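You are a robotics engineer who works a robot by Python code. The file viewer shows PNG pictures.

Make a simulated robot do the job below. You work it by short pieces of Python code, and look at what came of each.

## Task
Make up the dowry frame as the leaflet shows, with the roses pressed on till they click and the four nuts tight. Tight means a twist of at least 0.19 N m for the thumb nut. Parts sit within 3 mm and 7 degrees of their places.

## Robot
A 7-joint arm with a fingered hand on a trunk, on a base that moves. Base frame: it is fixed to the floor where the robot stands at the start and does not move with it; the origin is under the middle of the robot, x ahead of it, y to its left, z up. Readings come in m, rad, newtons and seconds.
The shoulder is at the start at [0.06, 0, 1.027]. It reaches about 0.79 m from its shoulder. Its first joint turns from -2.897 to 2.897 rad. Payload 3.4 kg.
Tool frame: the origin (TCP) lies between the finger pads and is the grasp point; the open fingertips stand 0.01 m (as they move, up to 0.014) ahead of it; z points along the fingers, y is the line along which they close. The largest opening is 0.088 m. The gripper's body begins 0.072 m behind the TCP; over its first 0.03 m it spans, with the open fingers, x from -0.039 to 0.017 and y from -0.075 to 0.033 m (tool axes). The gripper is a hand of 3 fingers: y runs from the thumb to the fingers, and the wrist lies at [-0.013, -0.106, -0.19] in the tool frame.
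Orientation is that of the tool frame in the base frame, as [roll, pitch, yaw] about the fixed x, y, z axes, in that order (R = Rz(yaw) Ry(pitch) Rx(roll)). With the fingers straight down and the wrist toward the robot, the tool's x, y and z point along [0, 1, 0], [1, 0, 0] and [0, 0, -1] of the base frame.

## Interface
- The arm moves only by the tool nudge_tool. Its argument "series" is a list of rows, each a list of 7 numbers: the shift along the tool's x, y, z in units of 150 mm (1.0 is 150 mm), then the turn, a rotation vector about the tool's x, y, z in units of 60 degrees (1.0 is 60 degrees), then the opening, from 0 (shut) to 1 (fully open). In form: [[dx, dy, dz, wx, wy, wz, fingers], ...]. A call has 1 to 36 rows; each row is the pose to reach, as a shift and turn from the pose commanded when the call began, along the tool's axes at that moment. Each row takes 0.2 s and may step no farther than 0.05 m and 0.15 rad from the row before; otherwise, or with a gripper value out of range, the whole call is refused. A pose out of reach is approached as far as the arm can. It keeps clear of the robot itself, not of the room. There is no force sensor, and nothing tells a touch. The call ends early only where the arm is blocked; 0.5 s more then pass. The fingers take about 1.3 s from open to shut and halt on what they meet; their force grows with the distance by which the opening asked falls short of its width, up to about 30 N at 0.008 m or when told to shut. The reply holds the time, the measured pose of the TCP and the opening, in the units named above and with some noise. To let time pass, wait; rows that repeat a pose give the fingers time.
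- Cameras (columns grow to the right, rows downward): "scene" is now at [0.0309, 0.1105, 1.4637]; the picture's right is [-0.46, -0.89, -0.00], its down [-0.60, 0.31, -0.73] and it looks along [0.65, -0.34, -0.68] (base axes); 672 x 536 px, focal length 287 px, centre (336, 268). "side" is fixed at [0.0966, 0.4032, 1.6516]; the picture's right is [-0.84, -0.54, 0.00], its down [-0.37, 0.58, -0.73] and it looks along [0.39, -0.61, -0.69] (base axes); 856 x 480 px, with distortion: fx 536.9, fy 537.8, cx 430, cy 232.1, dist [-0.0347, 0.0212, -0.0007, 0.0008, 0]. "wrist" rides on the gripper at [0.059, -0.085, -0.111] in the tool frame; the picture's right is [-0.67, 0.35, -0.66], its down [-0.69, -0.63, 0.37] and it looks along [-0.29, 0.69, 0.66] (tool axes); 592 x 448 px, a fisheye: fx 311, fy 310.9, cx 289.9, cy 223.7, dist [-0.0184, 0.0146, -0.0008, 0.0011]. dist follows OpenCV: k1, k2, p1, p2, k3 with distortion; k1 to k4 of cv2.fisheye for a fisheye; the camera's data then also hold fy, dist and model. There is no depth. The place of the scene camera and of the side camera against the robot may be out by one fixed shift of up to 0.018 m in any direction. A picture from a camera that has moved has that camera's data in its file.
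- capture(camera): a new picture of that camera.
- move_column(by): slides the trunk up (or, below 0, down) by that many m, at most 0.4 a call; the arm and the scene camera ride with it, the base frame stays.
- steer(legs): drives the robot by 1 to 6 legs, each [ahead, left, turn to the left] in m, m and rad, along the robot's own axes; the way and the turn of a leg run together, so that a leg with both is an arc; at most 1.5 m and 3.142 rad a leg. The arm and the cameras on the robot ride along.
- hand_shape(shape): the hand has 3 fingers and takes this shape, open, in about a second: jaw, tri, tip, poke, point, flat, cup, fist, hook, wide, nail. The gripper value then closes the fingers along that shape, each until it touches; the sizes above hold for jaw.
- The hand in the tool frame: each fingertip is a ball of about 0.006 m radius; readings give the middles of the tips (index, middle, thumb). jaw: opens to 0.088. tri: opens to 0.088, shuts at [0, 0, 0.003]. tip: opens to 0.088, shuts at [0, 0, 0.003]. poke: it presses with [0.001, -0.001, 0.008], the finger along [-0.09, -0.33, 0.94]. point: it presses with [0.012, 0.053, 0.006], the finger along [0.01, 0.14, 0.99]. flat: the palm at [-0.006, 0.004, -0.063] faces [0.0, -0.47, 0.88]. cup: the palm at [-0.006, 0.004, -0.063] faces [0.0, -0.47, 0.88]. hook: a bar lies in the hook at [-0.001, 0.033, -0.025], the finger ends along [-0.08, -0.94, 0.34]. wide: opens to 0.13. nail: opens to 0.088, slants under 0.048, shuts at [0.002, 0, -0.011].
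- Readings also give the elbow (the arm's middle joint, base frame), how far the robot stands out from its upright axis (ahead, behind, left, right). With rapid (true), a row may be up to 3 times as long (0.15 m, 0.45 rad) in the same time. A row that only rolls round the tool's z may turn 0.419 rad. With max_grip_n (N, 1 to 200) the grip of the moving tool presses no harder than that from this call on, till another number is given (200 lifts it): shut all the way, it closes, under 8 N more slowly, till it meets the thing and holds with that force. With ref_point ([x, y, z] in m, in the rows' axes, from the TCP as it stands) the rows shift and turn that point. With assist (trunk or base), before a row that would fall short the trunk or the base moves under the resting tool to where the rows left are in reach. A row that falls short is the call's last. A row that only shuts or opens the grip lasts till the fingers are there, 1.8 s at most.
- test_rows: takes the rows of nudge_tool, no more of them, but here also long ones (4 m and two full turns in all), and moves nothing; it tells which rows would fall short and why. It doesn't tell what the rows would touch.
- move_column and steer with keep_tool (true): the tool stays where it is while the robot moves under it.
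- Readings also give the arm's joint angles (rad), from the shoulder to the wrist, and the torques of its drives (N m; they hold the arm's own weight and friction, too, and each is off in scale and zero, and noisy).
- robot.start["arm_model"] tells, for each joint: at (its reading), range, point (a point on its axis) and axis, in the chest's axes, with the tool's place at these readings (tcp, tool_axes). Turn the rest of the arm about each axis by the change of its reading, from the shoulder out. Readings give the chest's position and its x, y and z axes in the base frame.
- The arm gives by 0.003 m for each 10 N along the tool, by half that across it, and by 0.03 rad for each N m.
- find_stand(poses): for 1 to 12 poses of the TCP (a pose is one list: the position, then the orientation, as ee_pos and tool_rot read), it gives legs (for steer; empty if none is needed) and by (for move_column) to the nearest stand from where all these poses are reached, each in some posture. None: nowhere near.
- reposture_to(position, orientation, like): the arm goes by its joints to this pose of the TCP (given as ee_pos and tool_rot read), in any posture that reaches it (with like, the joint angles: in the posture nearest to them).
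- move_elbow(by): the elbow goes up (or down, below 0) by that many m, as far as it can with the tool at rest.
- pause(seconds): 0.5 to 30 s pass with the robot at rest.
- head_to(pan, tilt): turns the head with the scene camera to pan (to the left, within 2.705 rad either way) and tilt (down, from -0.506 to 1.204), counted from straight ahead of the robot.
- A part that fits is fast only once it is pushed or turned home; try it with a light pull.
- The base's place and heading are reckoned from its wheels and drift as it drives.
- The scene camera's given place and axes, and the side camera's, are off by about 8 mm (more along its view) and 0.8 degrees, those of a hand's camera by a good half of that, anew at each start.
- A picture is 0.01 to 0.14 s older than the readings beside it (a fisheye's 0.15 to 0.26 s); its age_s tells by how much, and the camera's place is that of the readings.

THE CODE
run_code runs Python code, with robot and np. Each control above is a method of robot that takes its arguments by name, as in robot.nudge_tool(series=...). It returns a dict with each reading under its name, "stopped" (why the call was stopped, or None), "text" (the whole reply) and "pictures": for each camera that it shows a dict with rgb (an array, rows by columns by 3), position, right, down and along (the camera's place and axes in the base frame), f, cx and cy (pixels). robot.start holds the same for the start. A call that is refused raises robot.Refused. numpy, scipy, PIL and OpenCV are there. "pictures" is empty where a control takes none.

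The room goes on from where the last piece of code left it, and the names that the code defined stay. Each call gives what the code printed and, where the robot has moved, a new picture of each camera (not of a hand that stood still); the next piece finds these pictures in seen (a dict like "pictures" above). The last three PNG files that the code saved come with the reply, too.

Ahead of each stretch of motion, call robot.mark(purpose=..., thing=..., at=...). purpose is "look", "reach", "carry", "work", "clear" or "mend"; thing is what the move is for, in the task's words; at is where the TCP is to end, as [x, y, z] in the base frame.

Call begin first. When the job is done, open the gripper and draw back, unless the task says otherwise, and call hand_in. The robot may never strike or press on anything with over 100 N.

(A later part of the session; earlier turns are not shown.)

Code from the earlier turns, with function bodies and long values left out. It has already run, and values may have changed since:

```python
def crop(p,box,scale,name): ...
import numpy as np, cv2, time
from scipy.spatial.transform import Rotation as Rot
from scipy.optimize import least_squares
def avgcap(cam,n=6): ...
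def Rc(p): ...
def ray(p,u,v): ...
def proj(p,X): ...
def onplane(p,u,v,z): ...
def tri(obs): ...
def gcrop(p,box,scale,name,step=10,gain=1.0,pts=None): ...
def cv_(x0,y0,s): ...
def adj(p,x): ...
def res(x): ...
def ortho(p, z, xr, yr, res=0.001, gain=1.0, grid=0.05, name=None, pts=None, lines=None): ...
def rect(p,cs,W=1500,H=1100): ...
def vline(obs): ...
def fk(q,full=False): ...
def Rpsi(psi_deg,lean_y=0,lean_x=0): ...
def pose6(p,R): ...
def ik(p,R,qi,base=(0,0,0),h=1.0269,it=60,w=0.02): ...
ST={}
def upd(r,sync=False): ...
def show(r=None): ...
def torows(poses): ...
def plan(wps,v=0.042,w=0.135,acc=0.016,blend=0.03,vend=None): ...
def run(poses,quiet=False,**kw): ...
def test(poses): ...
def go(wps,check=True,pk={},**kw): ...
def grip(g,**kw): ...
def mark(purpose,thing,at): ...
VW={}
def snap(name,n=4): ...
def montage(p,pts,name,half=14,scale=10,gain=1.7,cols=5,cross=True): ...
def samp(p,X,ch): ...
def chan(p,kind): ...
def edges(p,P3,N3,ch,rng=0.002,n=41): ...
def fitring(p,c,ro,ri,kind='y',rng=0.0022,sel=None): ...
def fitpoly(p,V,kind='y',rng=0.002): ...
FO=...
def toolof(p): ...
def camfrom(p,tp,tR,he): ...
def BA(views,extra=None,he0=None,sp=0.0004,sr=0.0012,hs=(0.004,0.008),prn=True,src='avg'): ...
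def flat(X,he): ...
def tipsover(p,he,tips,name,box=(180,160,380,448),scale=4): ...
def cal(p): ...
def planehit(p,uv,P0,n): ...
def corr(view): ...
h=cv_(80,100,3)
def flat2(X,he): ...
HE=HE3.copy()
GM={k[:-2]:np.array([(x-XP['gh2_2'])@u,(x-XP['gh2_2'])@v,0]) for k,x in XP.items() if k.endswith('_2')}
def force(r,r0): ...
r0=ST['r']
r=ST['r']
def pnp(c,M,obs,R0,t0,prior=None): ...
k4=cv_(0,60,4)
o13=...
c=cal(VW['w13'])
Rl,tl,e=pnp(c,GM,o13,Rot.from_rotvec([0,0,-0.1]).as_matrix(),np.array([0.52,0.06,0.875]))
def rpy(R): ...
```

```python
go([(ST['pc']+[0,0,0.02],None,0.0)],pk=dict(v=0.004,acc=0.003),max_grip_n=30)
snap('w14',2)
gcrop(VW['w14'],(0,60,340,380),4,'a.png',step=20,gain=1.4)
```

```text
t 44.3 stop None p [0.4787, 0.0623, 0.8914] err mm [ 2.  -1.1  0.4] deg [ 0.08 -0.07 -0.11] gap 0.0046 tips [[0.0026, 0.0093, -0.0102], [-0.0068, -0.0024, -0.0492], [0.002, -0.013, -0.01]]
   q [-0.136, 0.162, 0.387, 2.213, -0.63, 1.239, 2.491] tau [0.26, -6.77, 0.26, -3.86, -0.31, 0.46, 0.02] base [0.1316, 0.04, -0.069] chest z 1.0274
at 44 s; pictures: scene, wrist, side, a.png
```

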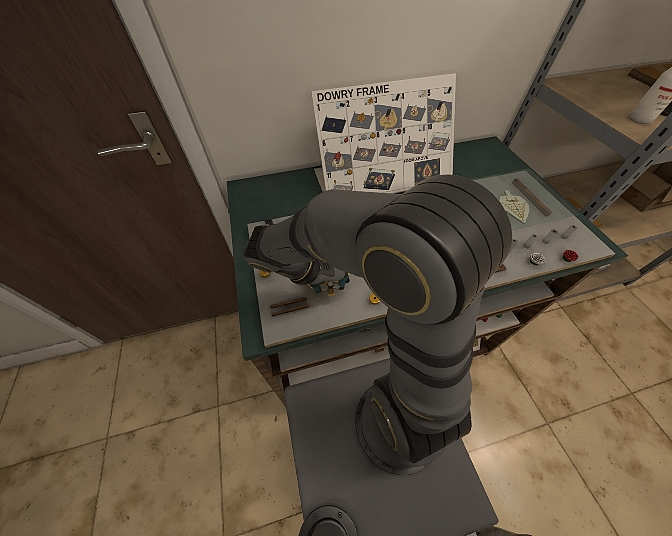

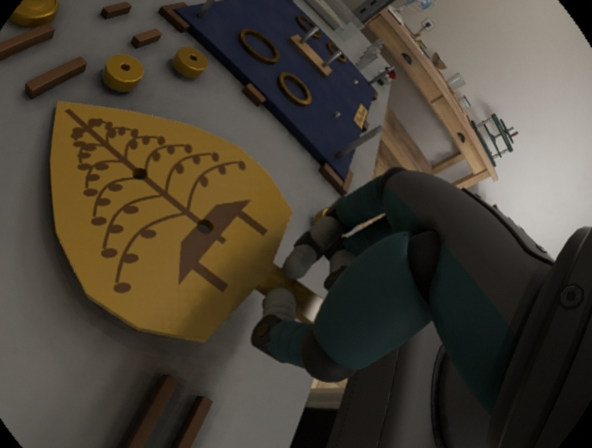

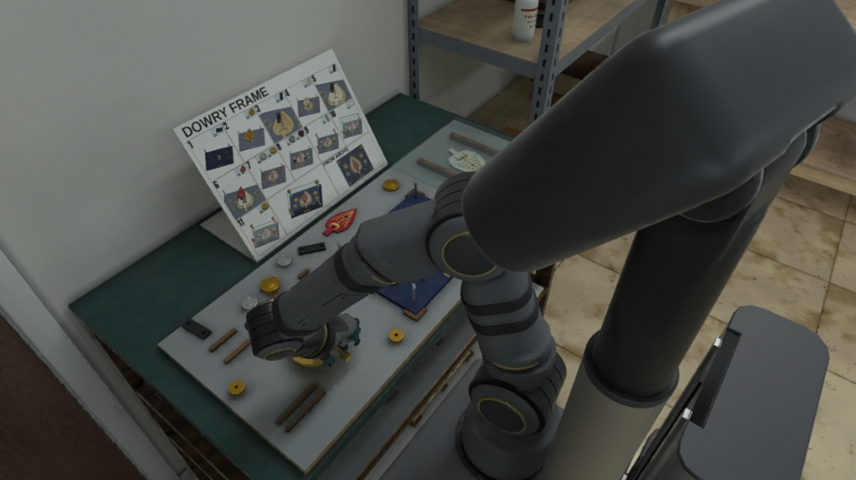

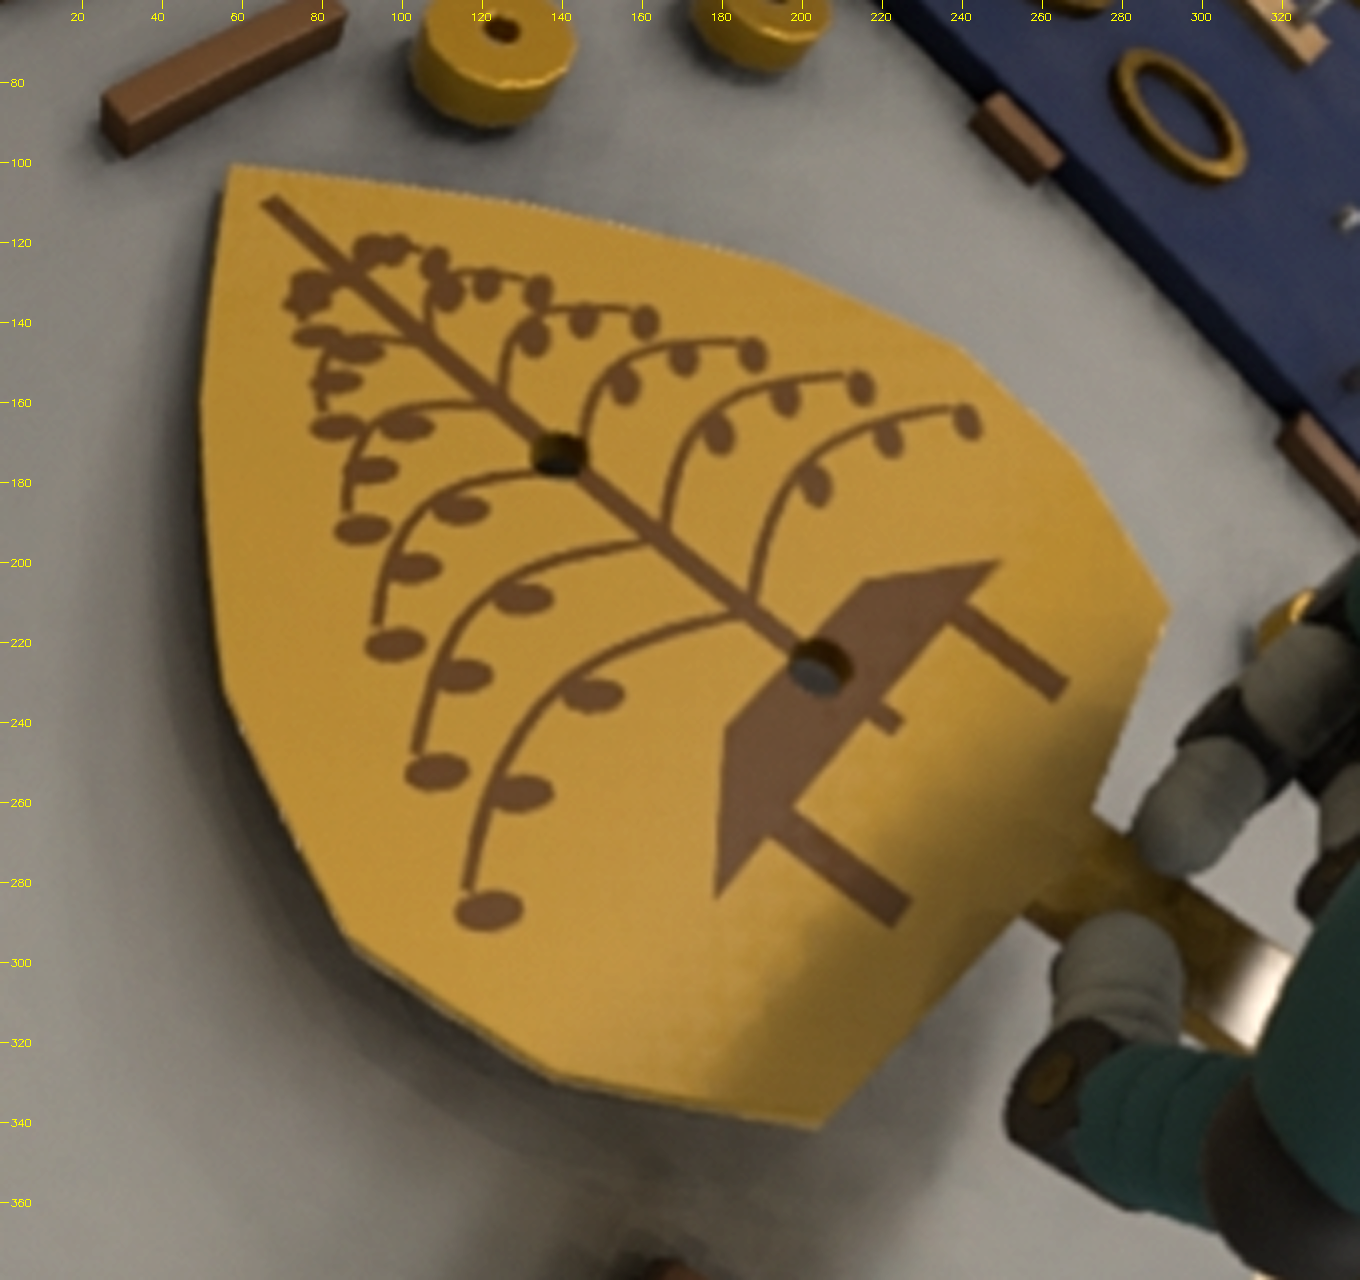

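```python
Rb=ST['Rc']@Rot.from_rotvec([0,np.radians(12),0]).as_matrix(); print('tool x',Rb[:,0])
go([(ST['pc']+[0.012,0,0.022],Rb,0.0)],pk=dict(v=0.008,w=0.04,acc=0.003))
snap('w15',2)
gcrop(VW['w15'],(40,60,340,380),4,'a.png',step=20,gain=1.4)
```

```text
tool x [ 0.97255085 -0.10448717  0.20791169]
t 46.4 stop None p [0.4891, 0.0644, 0.914] err mm [0.4 1.  1. ] deg [-0.05 -0.14 -0.01] gap 0.0039 tips [[0.0026, 0.0093, -0.0102], [-0.0068, -0.0024, -0.0492], [0.003, -0.0132, -0.0096]]
   q [-0.168, 0.04, 0.403, 2.293, -0.709, 1.178, 2.653] tau [0.31, -5.78, -0.08, -3.62, -0.35, 0.27, 0.01] base [0.1316, 0.04, -0.069] chest z 1.0274
at 46 s; pictures: scene, wrist, side, a.png
```

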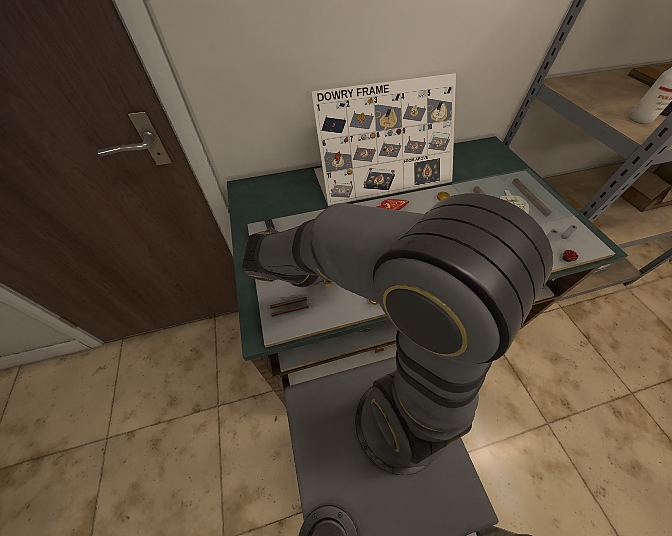

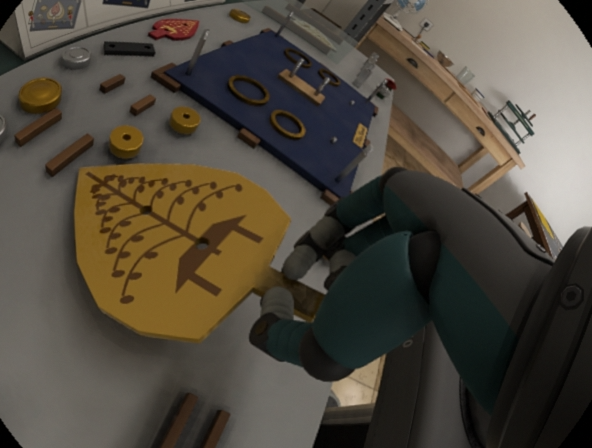

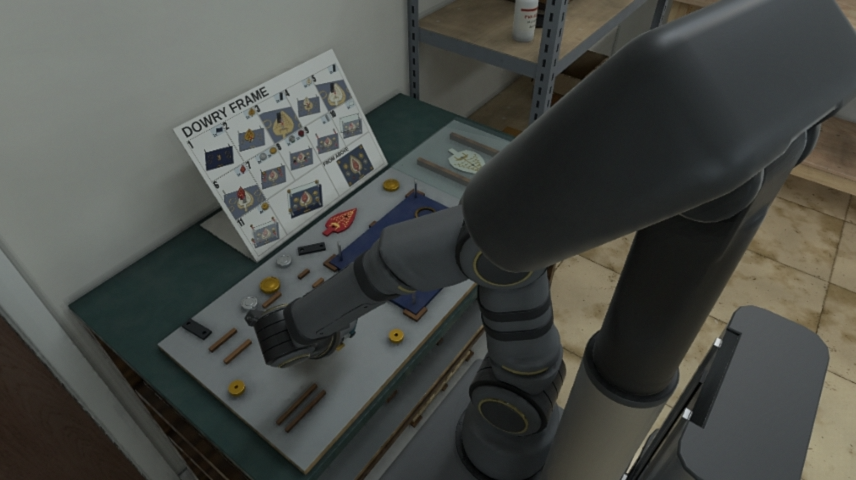

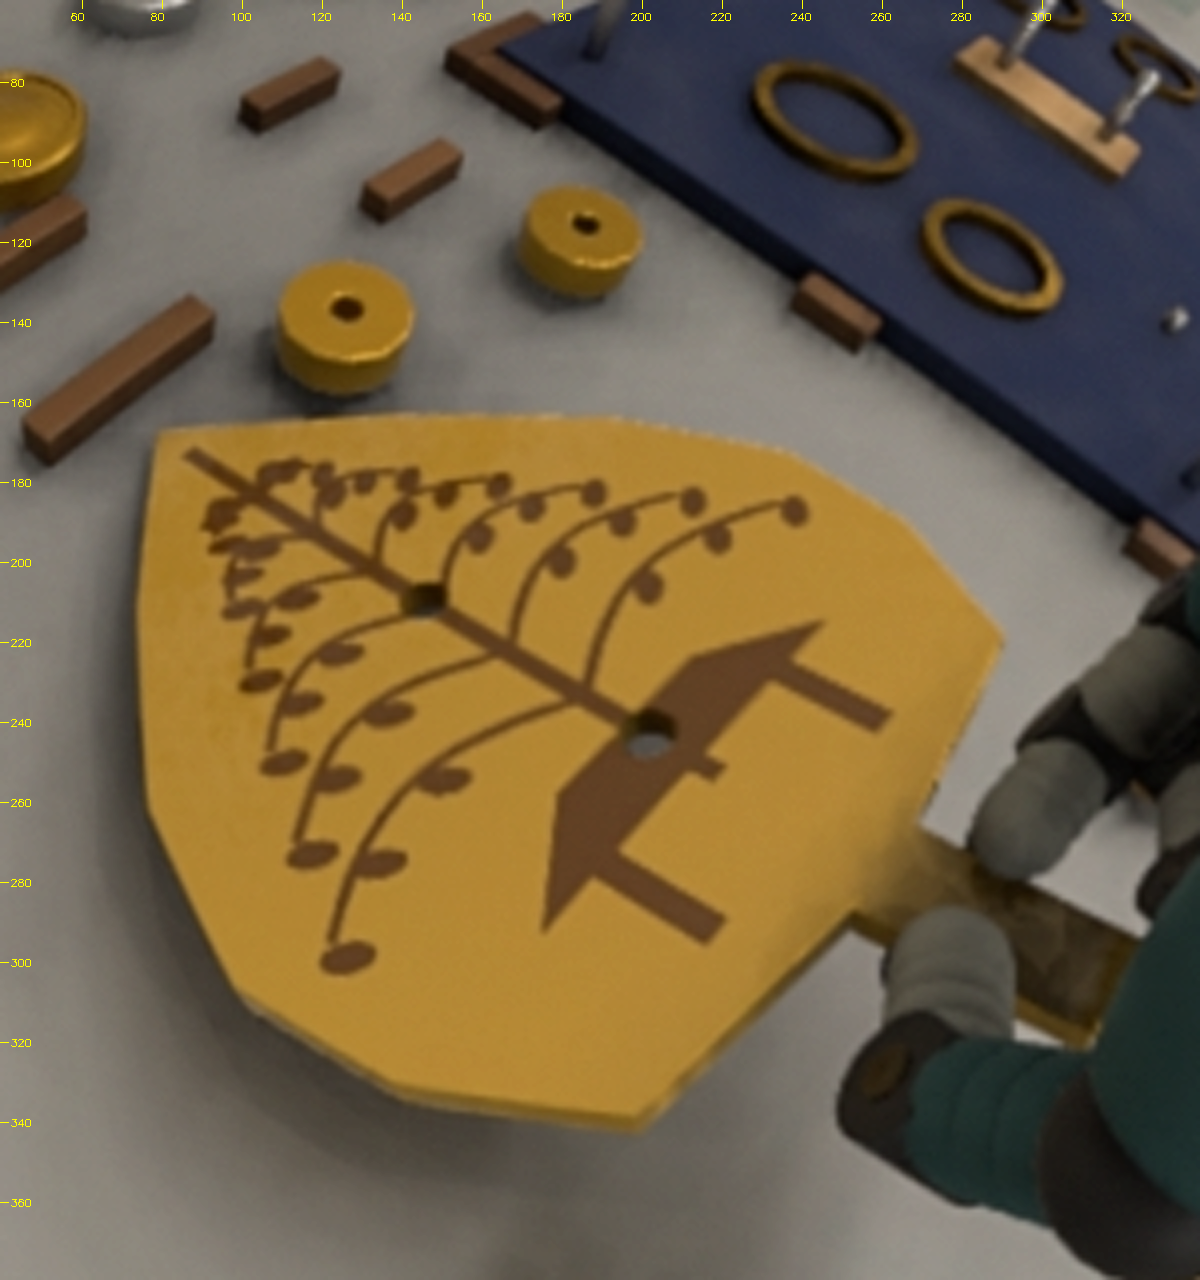

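```python
k4=cv_(40,60,4)
o15={k:k4(*v) for k,v in dict(gtip=(158,432),gh1=(425,599),gh2=(650,733),gv1R=(1005,637),gv2R=(907,521),gv3R=(792,451),gnR=(919,825),gnL=(851,912),gv1L=(640,1117),gv2L=(392,1083),gv3L=(234,986),grR=(828,620),grL=(542,936)).items()}
c=cal(VW['w15'])
Rl,tl,e=pnp(c,GM,o15,Rot.from_euler('xyz',[0,0.35,-0.1]).as_matrix(),np.array([0.53,0.06,0.9])); print(e)
print(rpy(Rl),tl,'tip',Rl@GM['gtip']+tl,'notch tool',(Rl@(GM['gnL']+GM['gnR'])/2+tl-c['tp'])@c['tR'])
```

```text
{'gtip': [-0.1, -1.0], 'gh1': [-0.2, 0.4], 'gh2': [-0.1, 0.1], 'gv1R': [0.5, -0.1], 'gv2R': [-0.1, 0.1], 'gv3R': [0.7, 0.2], 'gnR': [-0.8, 0.0], 'gnL': [0.3, -0.3], 'gv1L': [-0.9, -0.3], 'gv2L': [-0.2, 0.3], 'gv3L': [0.3, 0.6], 'grR': [-0.0, -0.1], 'grL': [0.5, -0.9]}
[ -3.99  22.44 -12.62] [0.52939736 0.05816882 0.90280355] tip [0.63039628 0.03561799 0.86005938] notch tool [ 0.01047872 -0.00164694  0.00025395]
at 46 s; pictures: none, as the robot has not moved
```

```python
c=cal(VW['w10'])
for z in(0.8605,0.8625): print(z,{k:np.round(onplane(c,*FO['w10'][k],z),4).tolist() for k in('s1c','s1d','s2c','s2d')})
c9=cal(VW['w9'])
print('tri',tri([(c,FO['w10']['s2d']),(c9,h(431,240))]),tri([(c,FO['w10']['s1d']),(c9,h(360,170))]))
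half=[(-63.1,6.9),(-33.7,7.1),(-28.5,40.4),(-5.6,52.9),(16.7,56.4),(46,47.5),(80,26),(112,0)]
pl=np.array(half+[(a,-b) for a,b in half[-2::-1]]); x,y=pl.T; cr=x*np.roll(y,-1)-np.roll(x,-1)*y; print('area',cr.sum()/2,'com',((x+np.roll(x,-1))*cr).sum()/(3*cr.sum()))
mark('mend','gold leaf',[0.424,0.166,0.858])
go([([0.465,0.085,0.90],Rpsi(-96,lean_y=4),0.0),([0.424,0.166,0.886],Rpsi(-94),0.0)],pk=dict(v=0.012,w=0.05,acc=0.004))
snap('w16',2)
gcrop(VW['w16'],(0,20,340,420),3,'a.png',step=20,gain=1.4)
```

```text
0.8605 {'s1c': [0.4776, 0.1193, 0.8605], 's1d': [0.4715, 0.1197, 0.8605], 's2c': [0.4979, 0.1179, 0.8605], 's2d': [0.4919, 0.1184, 0.8605]}
0.8625 {'s1c': [0.4785, 0.1195, 0.8625], 's1d': [0.4724, 0.1199, 0.8625], 's2c': [0.4986, 0.1182, 0.8625], 's2d': [0.4926, 0.1186, 0.8625]}
tri (array([0.49259607, 0.11865686, 0.86264321]), [array([0.1, 0.1]), array([0. , 0.1])]) (array([0.47298197, 0.11995479, 0.86331999]), [array([-0.2, -0.2]), array([-0.1, -0.2])])
area -11607.83 com 23.600545292846874
t 49.4 stop None p [0.4257, 0.1673, 0.8862] err mm [1.7 1.3 0.2] deg [-0.1  -0.16 -0.24] gap 0.0032 tips [[0.0038, 0.0073, -0.0102], [-0.0068, -0.0024, -0.0492], [0.0031, -0.0121, -0.0103]]
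   q [-0.363, 0.244, 0.546, 2.155, -0.504, 1.367, 2.756] tau [-0.3, -5.92, 1.07, -3.67, -0.12, 0.48, -0.05] base [0.1316, 0.04, -0.069] chest z 1.0274
at 49 s; pictures: scene, wrist, side, a.png
```

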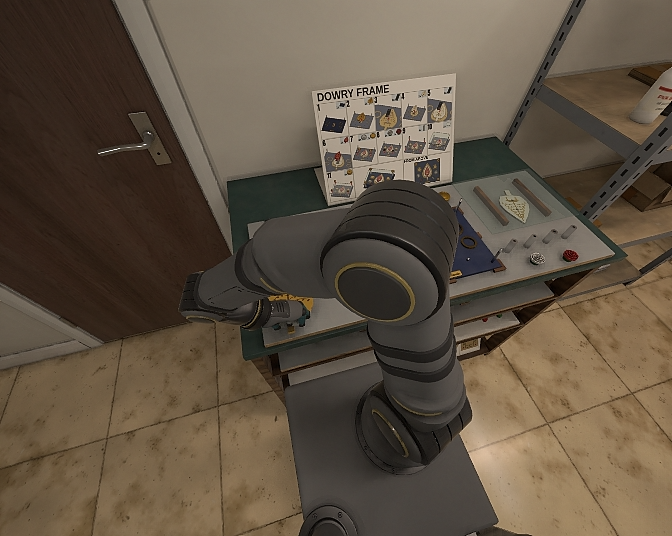

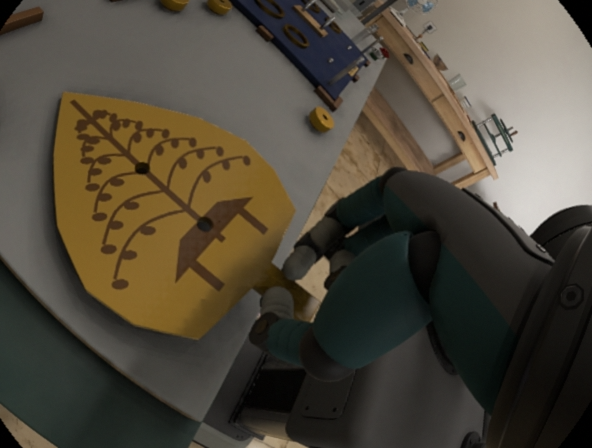

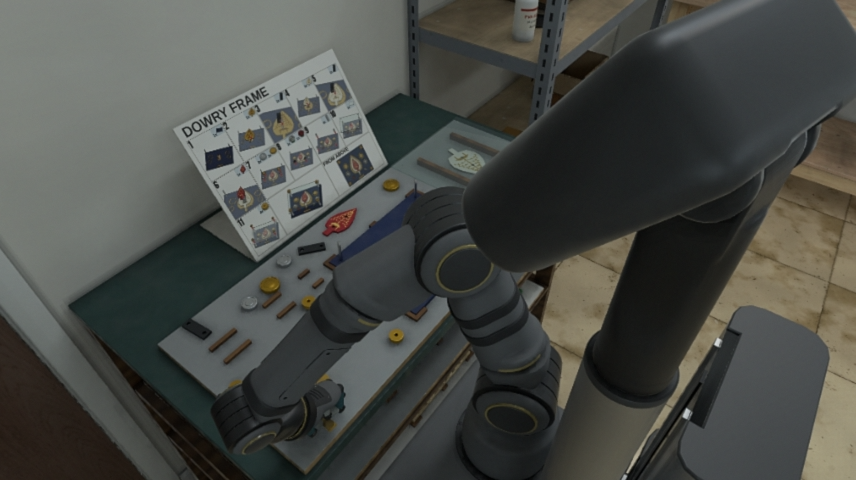

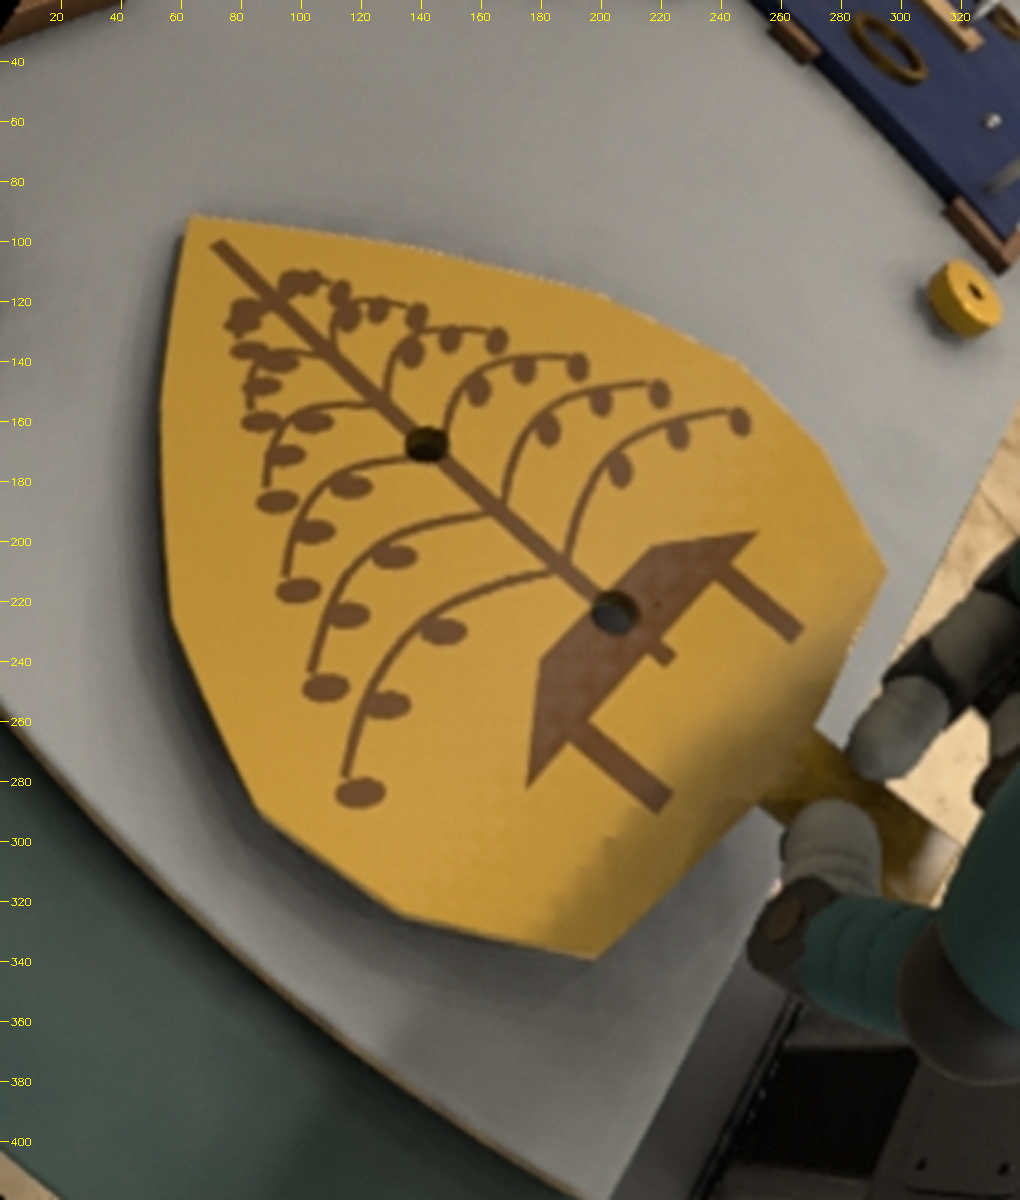

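```python
k3=cv_(0,20,3)
o16={k:k3(*v) for k,v in dict(gtip=(190,214),gh1=(427,444),gh2=(615,613),gv1R=(889,572),gv2R=(822,448),gv3R=(738,362),gnR=(814,724),gnL=(757,803),gv1L=(597,956),gv2L=(398,910),gv3L=(258,810),grR=(760,531),grL=(526,792)).items()}
c=cal(VW['w16'])
Rl,tl,e=pnp(c,GM,o16,Rot.from_euler('xyz',[0,0.2,-0.1]).as_matrix(),np.array([0.47,0.16,0.88])); print(e)
print(rpy(Rl),tl,'tip',Rl@GM['gtip']+tl,'com',Rl@[0.0236,0,0]+tl,'notch tool',(Rl@(GM['gnL']+GM['gnR'])/2+tl-c['tp'])@c['tR'], c['tp'])
```

```text
{'gtip': [-0.2, -0.2], 'gh1': [-0.2, 0.6], 'gh2': [-0.3, 0.0], 'gv1R': [0.2, -0.0], 'gv2R': [0.6, 0.5], 'gv3R': [1.4, 0.2], 'gnR': [-0.2, 1.5], 'gnL': [2.0, -2.2], 'gv1L': [-0.0, -0.8], 'gv2L': [0.2, 0.6], 'gv3L': [0.0, -0.0], 'grR': [-0.3, -0.2], 'grL': [-0.4, -1.6]}
[-7.81 12.31 -8.67] [0.46999127 0.16400198 0.88205248] tip [0.5781397  0.14757239 0.85817   ] com [0.49278497 0.16052554 0.87702038] notch tool [ 0.01199603 -0.00248751 -0.00341281] [0.42528145 0.16757681 0.88579001]
at 49 s; pictures: none, as the robot has not moved
```

```python
dp=ST['pc']-c['tp']
tg=c['tp']+[-0.006,0.001,0]; tg[2]=0.860
go([(tg+dp+[0,0,0.014],Rpsi(-92),0.0),(tg+dp,Rpsi(-92),0.0)],pk=dict(v=0.006,blend=0.004))
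grip(0.33)
go([(ST['pc']+[0,0,0.02],None,0.4),([0.483,0.162,0.905],Rpsi(-95),0.7)],pk=dict(v=0.02,blend=0.012))
r=upd(robot.hand_shape(shape='wide')); ST['g']=1.0; r=upd(robot.pause(seconds=0.5)); show()
snap('w17',2)
gcrop(VW['w17'],(0,100,380,448),3,'a.png',step=20,gain=1.4)
```

```text
t 51.2 stop None p [0.4183, 0.1662, 0.8617] err mm [ 0.3 -0.8  1.5] deg [ 0.16  0.34 -0.12] gap 0.0028 tips [[0.0038, 0.0073, -0.0102], [-0.0068, -0.0024, -0.0492], [0.0027, -0.0113, -0.0111]]
   q [-0.386, 0.297, 0.543, 2.197, -0.545, 1.293, 2.801] tau [0.15, -6.1, 0.74, -2.82, -0.22, 0.37, -0.04] base [0.1316, 0.04, -0.069] chest z 1.0274
t 52.7 stop None p [0.4194, 0.1662, 0.8607] err mm [ 1.4 -0.8  0.5] deg [ 0.16  0.45 -0.12] gap 0.0292 tips [[0.001, 0.0212, -0.01], [-0.0061, -0.0046, -0.0398], [0.0016, -0.0202, -0.0115]]
   q [-0.386, 0.298, 0.541, 2.197, -0.546, 1.293, 2.8] tau [-0.07, -6.63, 0.91, -3.11, -0.18, 0.43, 0.04] base [0.1316, 0.04, -0.069] chest z 1.0274
t 54.4 stop None p [0.484, 0.1628, 0.9051] err mm [1.  0.8 0.1] deg [-0.01  0.23  0.07] gap 0.0608 tips [[0.0, 0.0378, -0.0034], [-0.0072, -0.0033, -0.0406], [0.0003, -0.0379, -0.0023]]
   q [-0.328, 0.333, 0.473, 1.957, -0.567, 1.445, 2.637] tau [-0.25, -7.37, 0.81, -3.86, -0.34, 0.35, 0.06] base [0.1316, 0.04, -0.069] chest z 1.0274
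t 55.8 stop None p [0.4838, 0.1628, 0.905] err mm [0.8 0.8 0. ] deg [0.05 0.17 0.07] gap 0.1297 tips [[0.0048, 0.0694, -0.0117], [-0.0097, 0.0714, -0.0111], [-0.0002, -0.0715, -0.0132]]
   q [-0.328, 0.333, 0.473, 1.958, -0.569, 1.443, 2.637] tau [-0.12, -7.6, 0.99, -3.75, -0.27, 0.41, 0.03] base [0.1316, 0.04, -0.069] chest z 1.0274
at 56 s; pictures: scene, wrist, side, a.png
```

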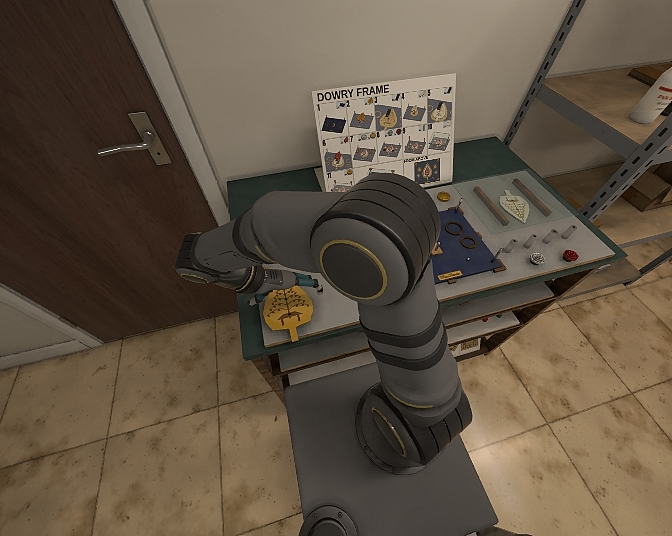

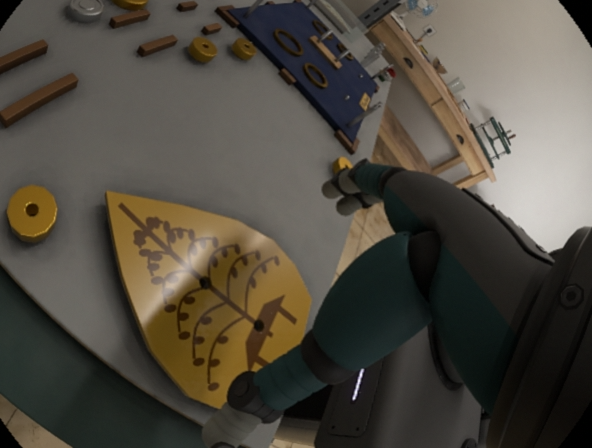

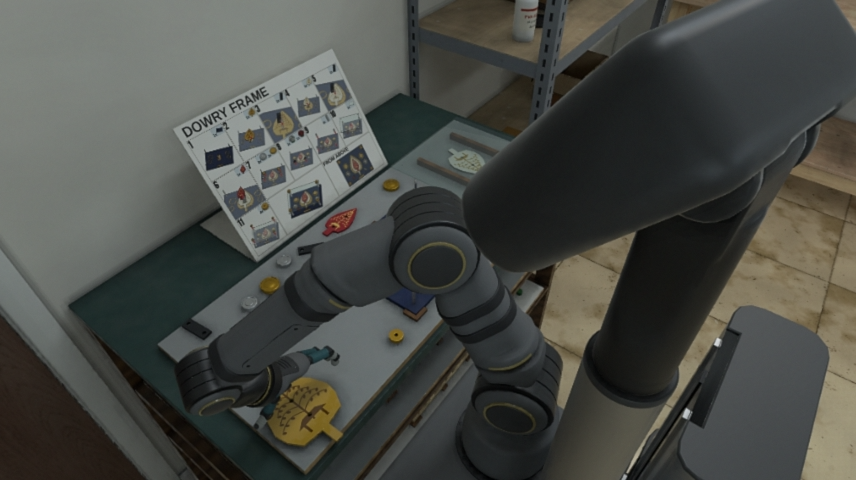

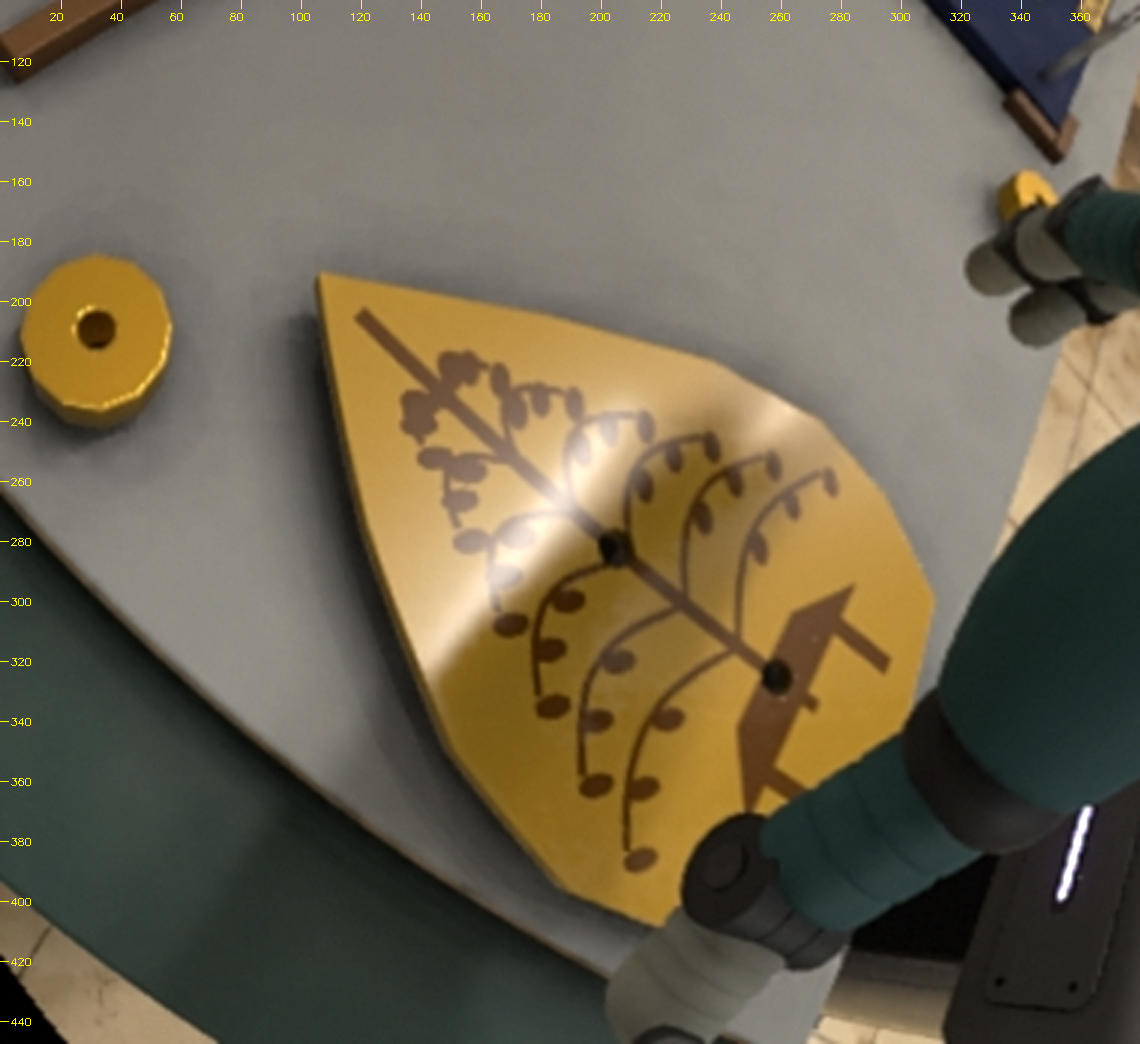

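```python
k3=cv_(0,100,3)
o17={k:k3(*v) for k,v in dict(gtip=(319,271),gh1=(615,548),gh2=(777,677),gv1R=(936,599),gv2R=(886,493),gv3R=(823,421),gv3L=(556,884),grR=(856,583)).items()}
c=cal(VW['w17'])
Rl,tl,e=pnp(c,GM,o17,Rot.from_euler('xyz',[0,0,-0.1]).as_matrix(),np.array([0.465,0.165,0.8657]),prior=np.array([1,1,.0005,.005,.005,1])); print(e)
print(rpy(Rl),tl)
dp=ST['pc']-c['tp']; print(dp)
tg=Rl@[0.018,0,0]+tl; tg[2]=0.8590; Rg=Rpsi(rpy(Rl)[2]-90,lean_x=-0.7)
mark('reach','gold leaf',tg)
go([(tg+dp+[0,0,0.02],Rg,0.97),(tg+dp,Rg,0.97,0.01)],pk=dict(v=0.02,blend=0.01),max_grip_n=200); r0=ST['r']
grip(0.80); r=upd(robot.pause(seconds=0.5)); show(); print(force(r,r0))
snap('w18',2)
gcrop(VW['w18'],(0,100,380,448),3,'a.png',step=20,gain=1.4)
```

```text
{'gtip': [0.2, -0.0], 'gh1': [-0.3, -0.2], 'gh2': [-1.1, -0.5], 'gv1R': [-0.1, -0.1], 'gv2R': [0.1, 1.6], 'gv3R': [0.3, 0.1], 'gv3L': [2.7, 0.9], 'grR': [-0.7, -0.0]}
[-0.66  0.51 -3.53] [0.46424847 0.16645935 0.86662855]
[ 3.22879877e-05 -7.89646695e-04  3.14066614e-04]
t 57.0 stop None p [0.4829, 0.1647, 0.8589] err mm [ 0.7  0.1 -0.4] deg [ 0.03 -0.06 -0.02] gap 0.1244 tips [[0.0049, 0.069, -0.0099], [-0.0101, 0.0693, -0.0091], [0.0002, -0.0687, -0.011]]
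   q [-0.368, 0.447, 0.447, 1.983, -0.637, 1.349, 2.724] tau [-0.41, -7.93, 1.07, -3.1, -0.28, 0.34, 0.08] base [0.1316, 0.04, -0.069] chest z 1.0274
t 58.4 stop None p [0.483, 0.1649, 0.8633] err mm [0.8 0.3 4. ] deg [ 0.48 -0.2  -0.02] gap 0.1074 tips [[0.0061, 0.0577, -0.0017], [-0.0097, 0.0587, -0.0011], [0.0019, -0.059, -0.0027]]
   q [-0.365, 0.438, 0.449, 1.984, -0.632, 1.346, 2.719] tau [0.08, -6.54, 0.91, -1.68, 0.12, 0.29, -0.07] base [0.1316, 0.0401, -0.069] chest z 1.0274
t 58.9 stop None p [0.4835, 0.1646, 0.8613] err mm [1.3 0.  2. ] deg [ 0.2  -0.13 -0.08] gap 0.1062 tips [[0.0061, 0.0577, -0.0017], [-0.0094, 0.0581, -0.0005], [-0.001, -0.0604, -0.0043]]
   q [-0.367, 0.443, 0.449, 1.984, -0.635, 1.349, 2.723] tau [-0.74, -6.73, 1.13, -2.88, 0.0, 0.22, 0.02] base [0.1316, 0.04, -0.069] chest z 1.0274
[ 0.89254605 -0.53718477  1.37108249]
at 59 s; pictures: scene, wrist, side, a.png
```

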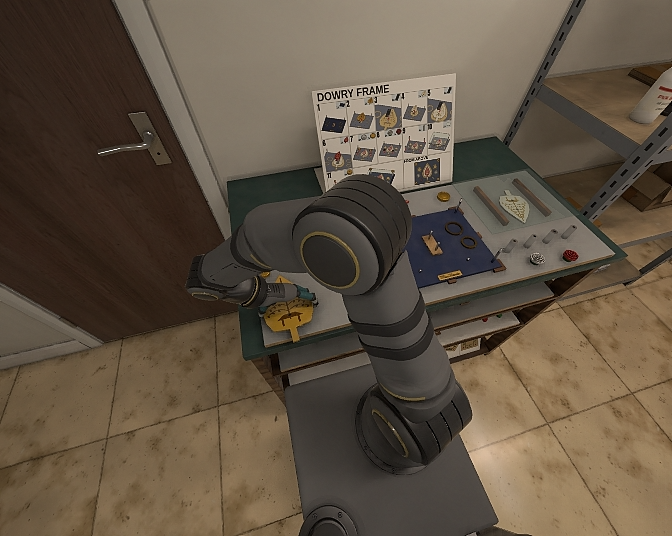

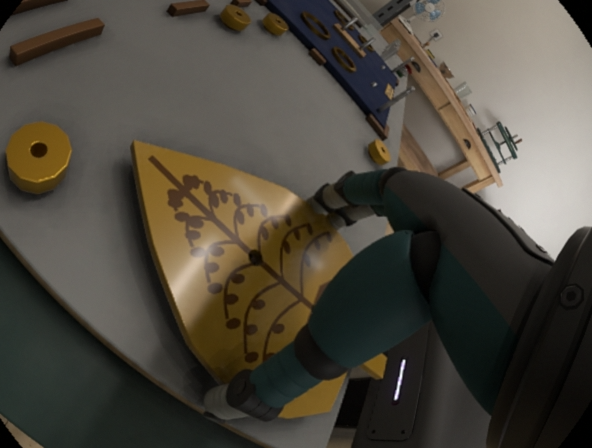

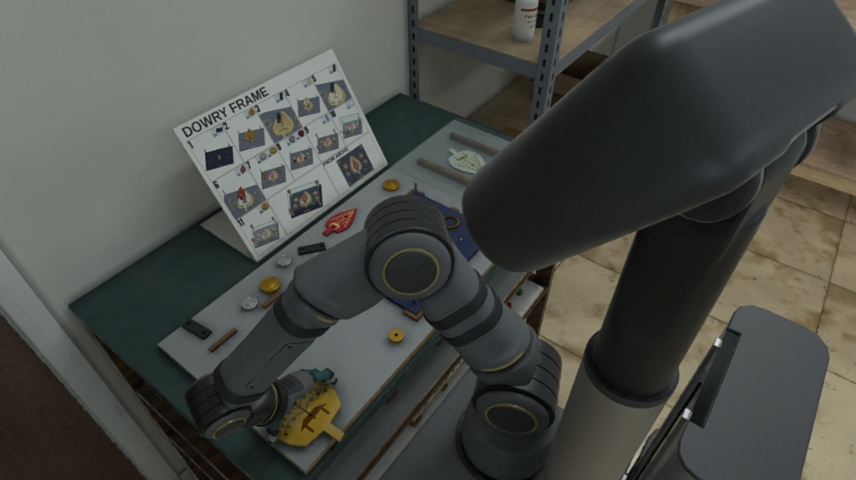

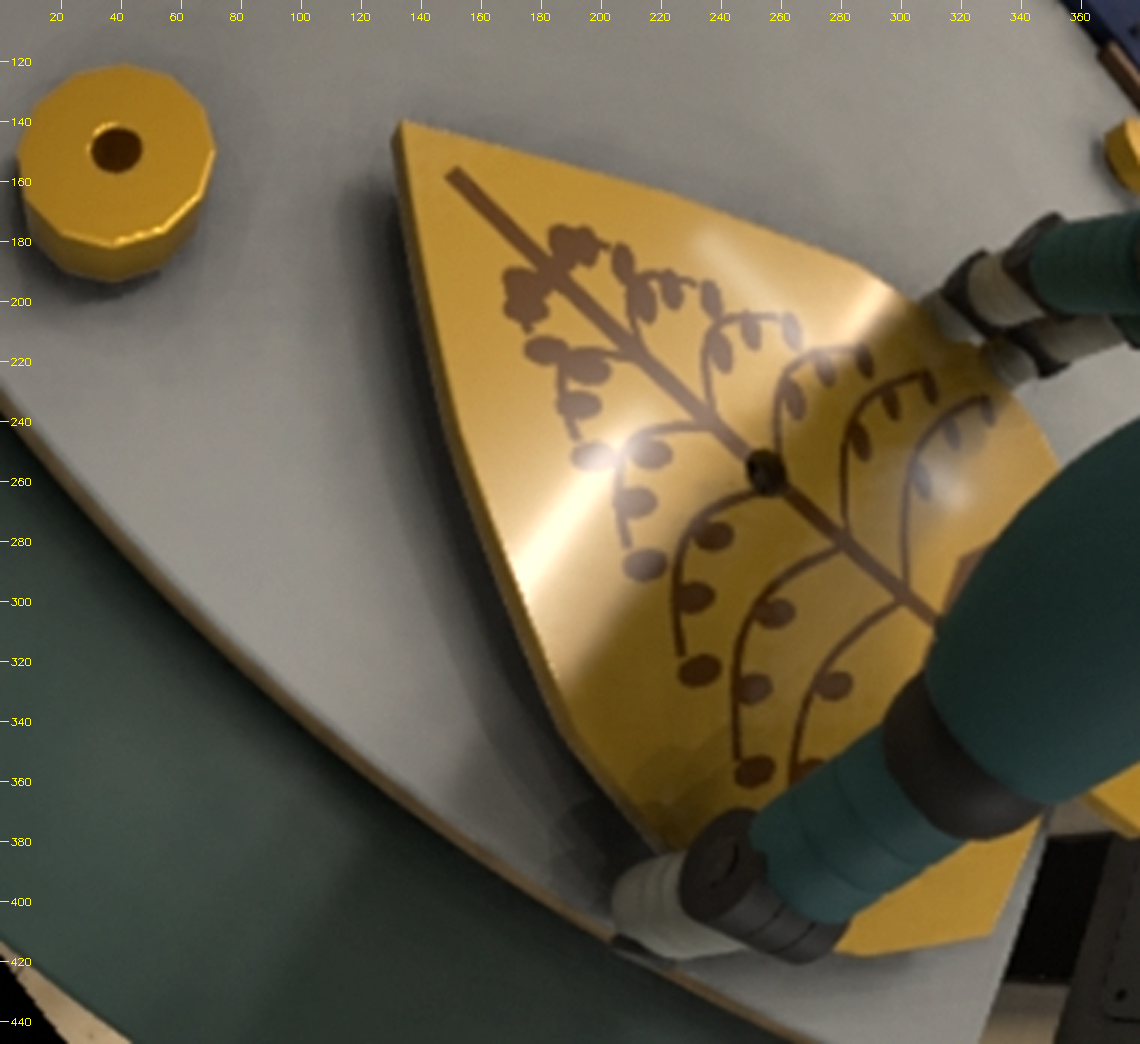

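```python
grip(0.772)
mark('carry','gold leaf',[0.533,-0.235,0.91])
go([(ST['pc']+[0,0,0.025],None,None)],pk=dict(v=0.007,acc=0.003))
snap('w19',2)
gcrop(VW['w19'],(80,100,420,448),3,'a.png',step=20,gain=1.4)
```

```text
t 59.7 stop None p [0.4835, 0.1645, 0.8615] err mm [ 1.3 -0.1  2.2] deg [ 0.2  -0.13 -0.08] gap 0.1054 tips [[0.006, 0.0572, -0.0018], [-0.0094, 0.0581, -0.0005], [0.0007, -0.0584, -0.0036]]
   q [-0.367, 0.442, 0.449, 1.984, -0.635, 1.349, 2.721] tau [-0.58, -6.88, 1.32, -2.79, 0.13, 0.14, -0.01] base [0.1316, 0.04, -0.069] chest z 1.0274
t 61.3 stop None p [0.4836, 0.1643, 0.8853] err mm [ 1.4 -0.3  1. ] deg [ 0.09 -0.12 -0.08] gap 0.0998 tips [[0.0056, 0.0554, -0.001], [-0.0084, 0.0561, -0.0003], [0.0001, -0.0564, -0.0018]]
   q [-0.358, 0.382, 0.456, 1.97, -0.604, 1.401, 2.674] tau [-0.15, -8.13, 1.01, -3.79, -0.27, 0.48, 0.0] base [0.1316, 0.0401, -0.069] chest z 1.0274
at 61 s; pictures: scene, wrist, side, a.png
```

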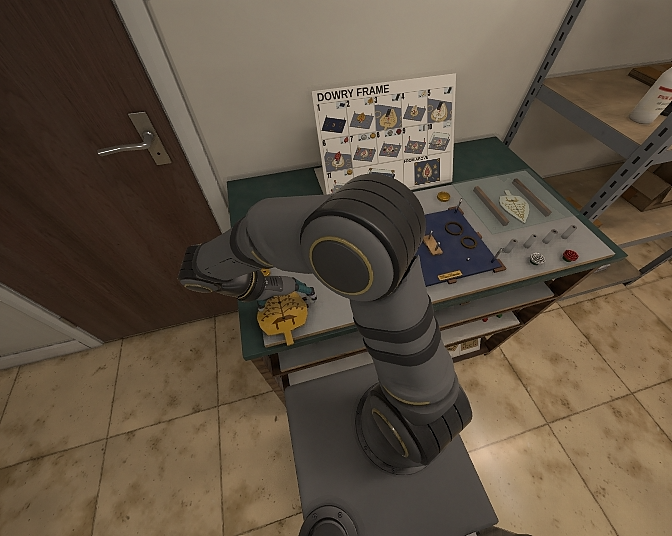

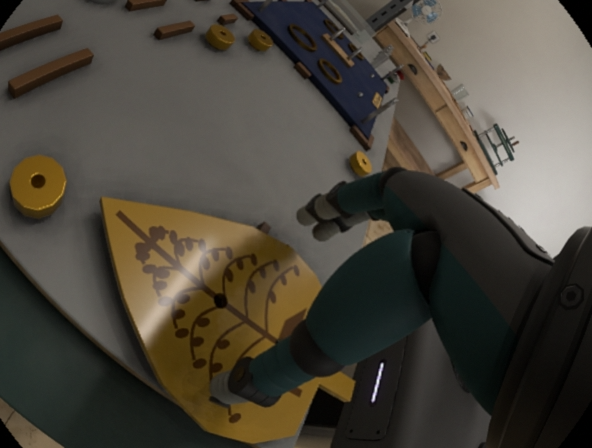

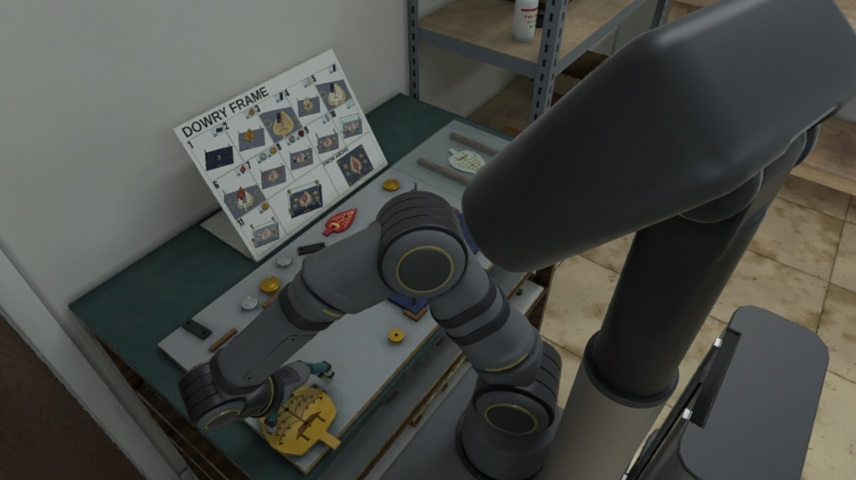

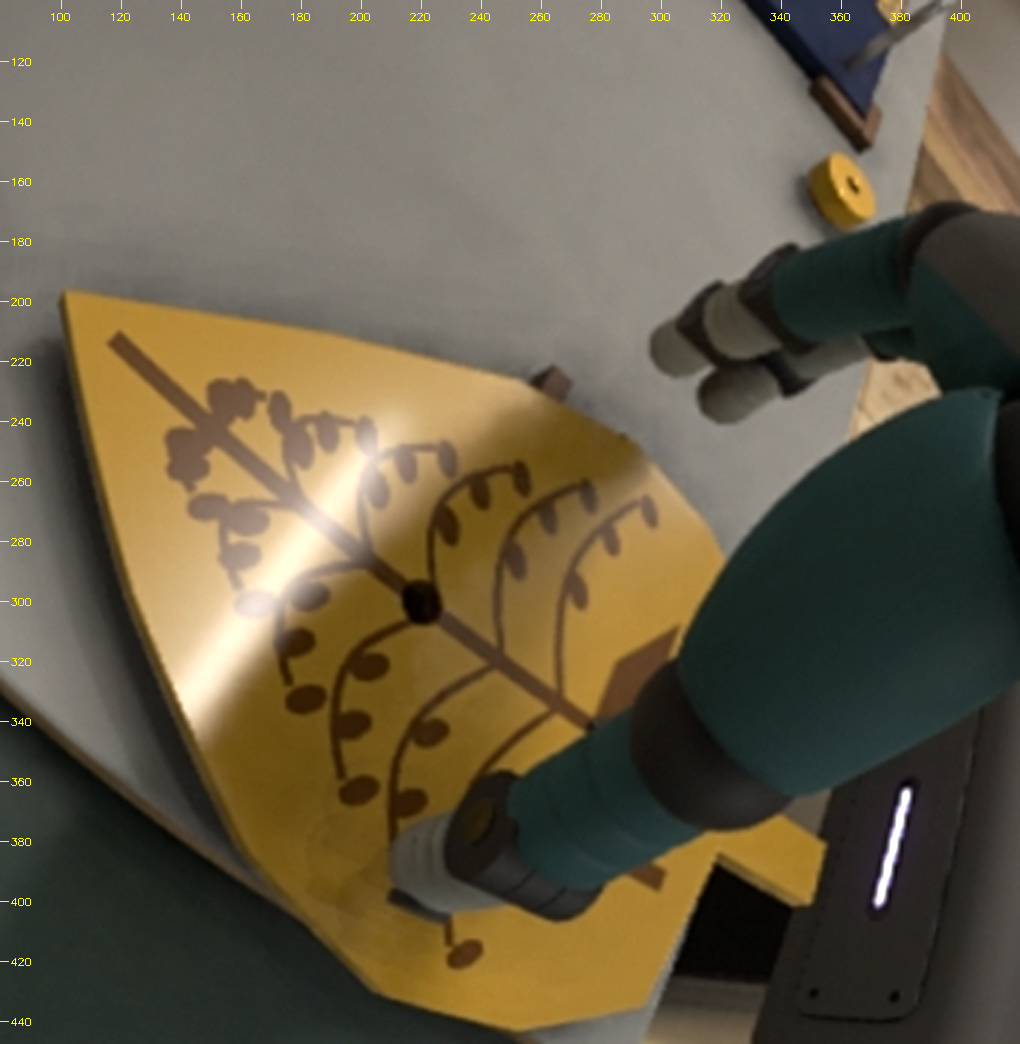

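```python
k3=cv_(80,100,3)
o19={k:k3(*v) for k,v in dict(gtip=(66,290),gh1=(422,602),gv3R=(641,451),gv2R=(706,523),gv3L=(378,992),gv2L=(522,1029),gv1L=(647,1004),gnL=(720,853),gsL=(812,897),gsR=(827,844),grR=(681,624)).items()}
c=cal(VW['w19'])
Rl,tl,e=pnp(c,GM,o19,Rot.from_euler('xyz',[0,0,-0.1]).as_matrix(),np.array([0.465,0.175,0.8657])); print(e)
print(rpy(Rl),tl,'vL',Rl@GM['gv3L']+tl,'vR',Rl@GM['gv3R']+tl,'tip',Rl@GM['gtip']+tl)
print('mat edge',[np.round(onplane(c,*k3(*uv),0.8565),4) for uv in((0,680),(130,775),(262,880))])
ct=camfrom(VW['w19'],np.zeros(3),np.eye(3),HE)
for nm,uv,x in (('thT',(438,868),0),('thIP',(515,838),0),('thMP',(705,762),0),('inT',(679,349),.005),('inDIP',(715,325),.005),('inPIP',(780,292),.005)): print(nm,np.round(planehit(ct,k3(*uv),np.array([x,0,0]),np.array([1.,0,0]))*1e3,1))
tipsover(VW['w19'],HE,ST['r']['fingertips'],'a.png',scale=4)
tipsover(VW['w18'],HE,[[0.0061, 0.0577, -0.0017], [-0.0094, 0.0581, -0.0005], [-0.001, -0.0604, -0.0043]],'b.png',scale=4)
```

```text
{'gtip': [0.3, 0.1], 'gh1': [0.1, -0.2], 'gv3R': [-1.2, -2.0], 'gv2R': [0.3, 1.0], 'gv3L': [4.4, 0.8], 'gv2L': [-1.5, 0.1], 'gv1L': [-0.3, 0.1], 'gnL': [-0.1, -0.8], 'gsL': [0.2, 1.8], 'gsR': [0.0, -0.1], 'grR': [-0.1, -0.4]}
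[ 0.77  0.77 -0.9 ] [0.45874055 0.17936599 0.86866082] vL [0.476339   0.23545654 0.86919906] vR [0.47455258 0.12275191 0.86767508] tip [0.57068378 0.17767671 0.86716236]
mat edge [array([0.5435, 0.2257, 0.8565]), array([0.5211, 0.2254, 0.8565]), array([0.4966, 0.2281, 0.8565])]
thT [  0.  -53.7   0.1]
thIP [  0.  -48.5 -13.8]
thMP [ -0.  -39.4 -41.1]
inT [ 5.  49.7 -0.3]
inDIP [ 5.  51.4 -9.1]
inPIP [  5.   50.1 -25.5]
at 61 s; pictures: a.png, b.png
```

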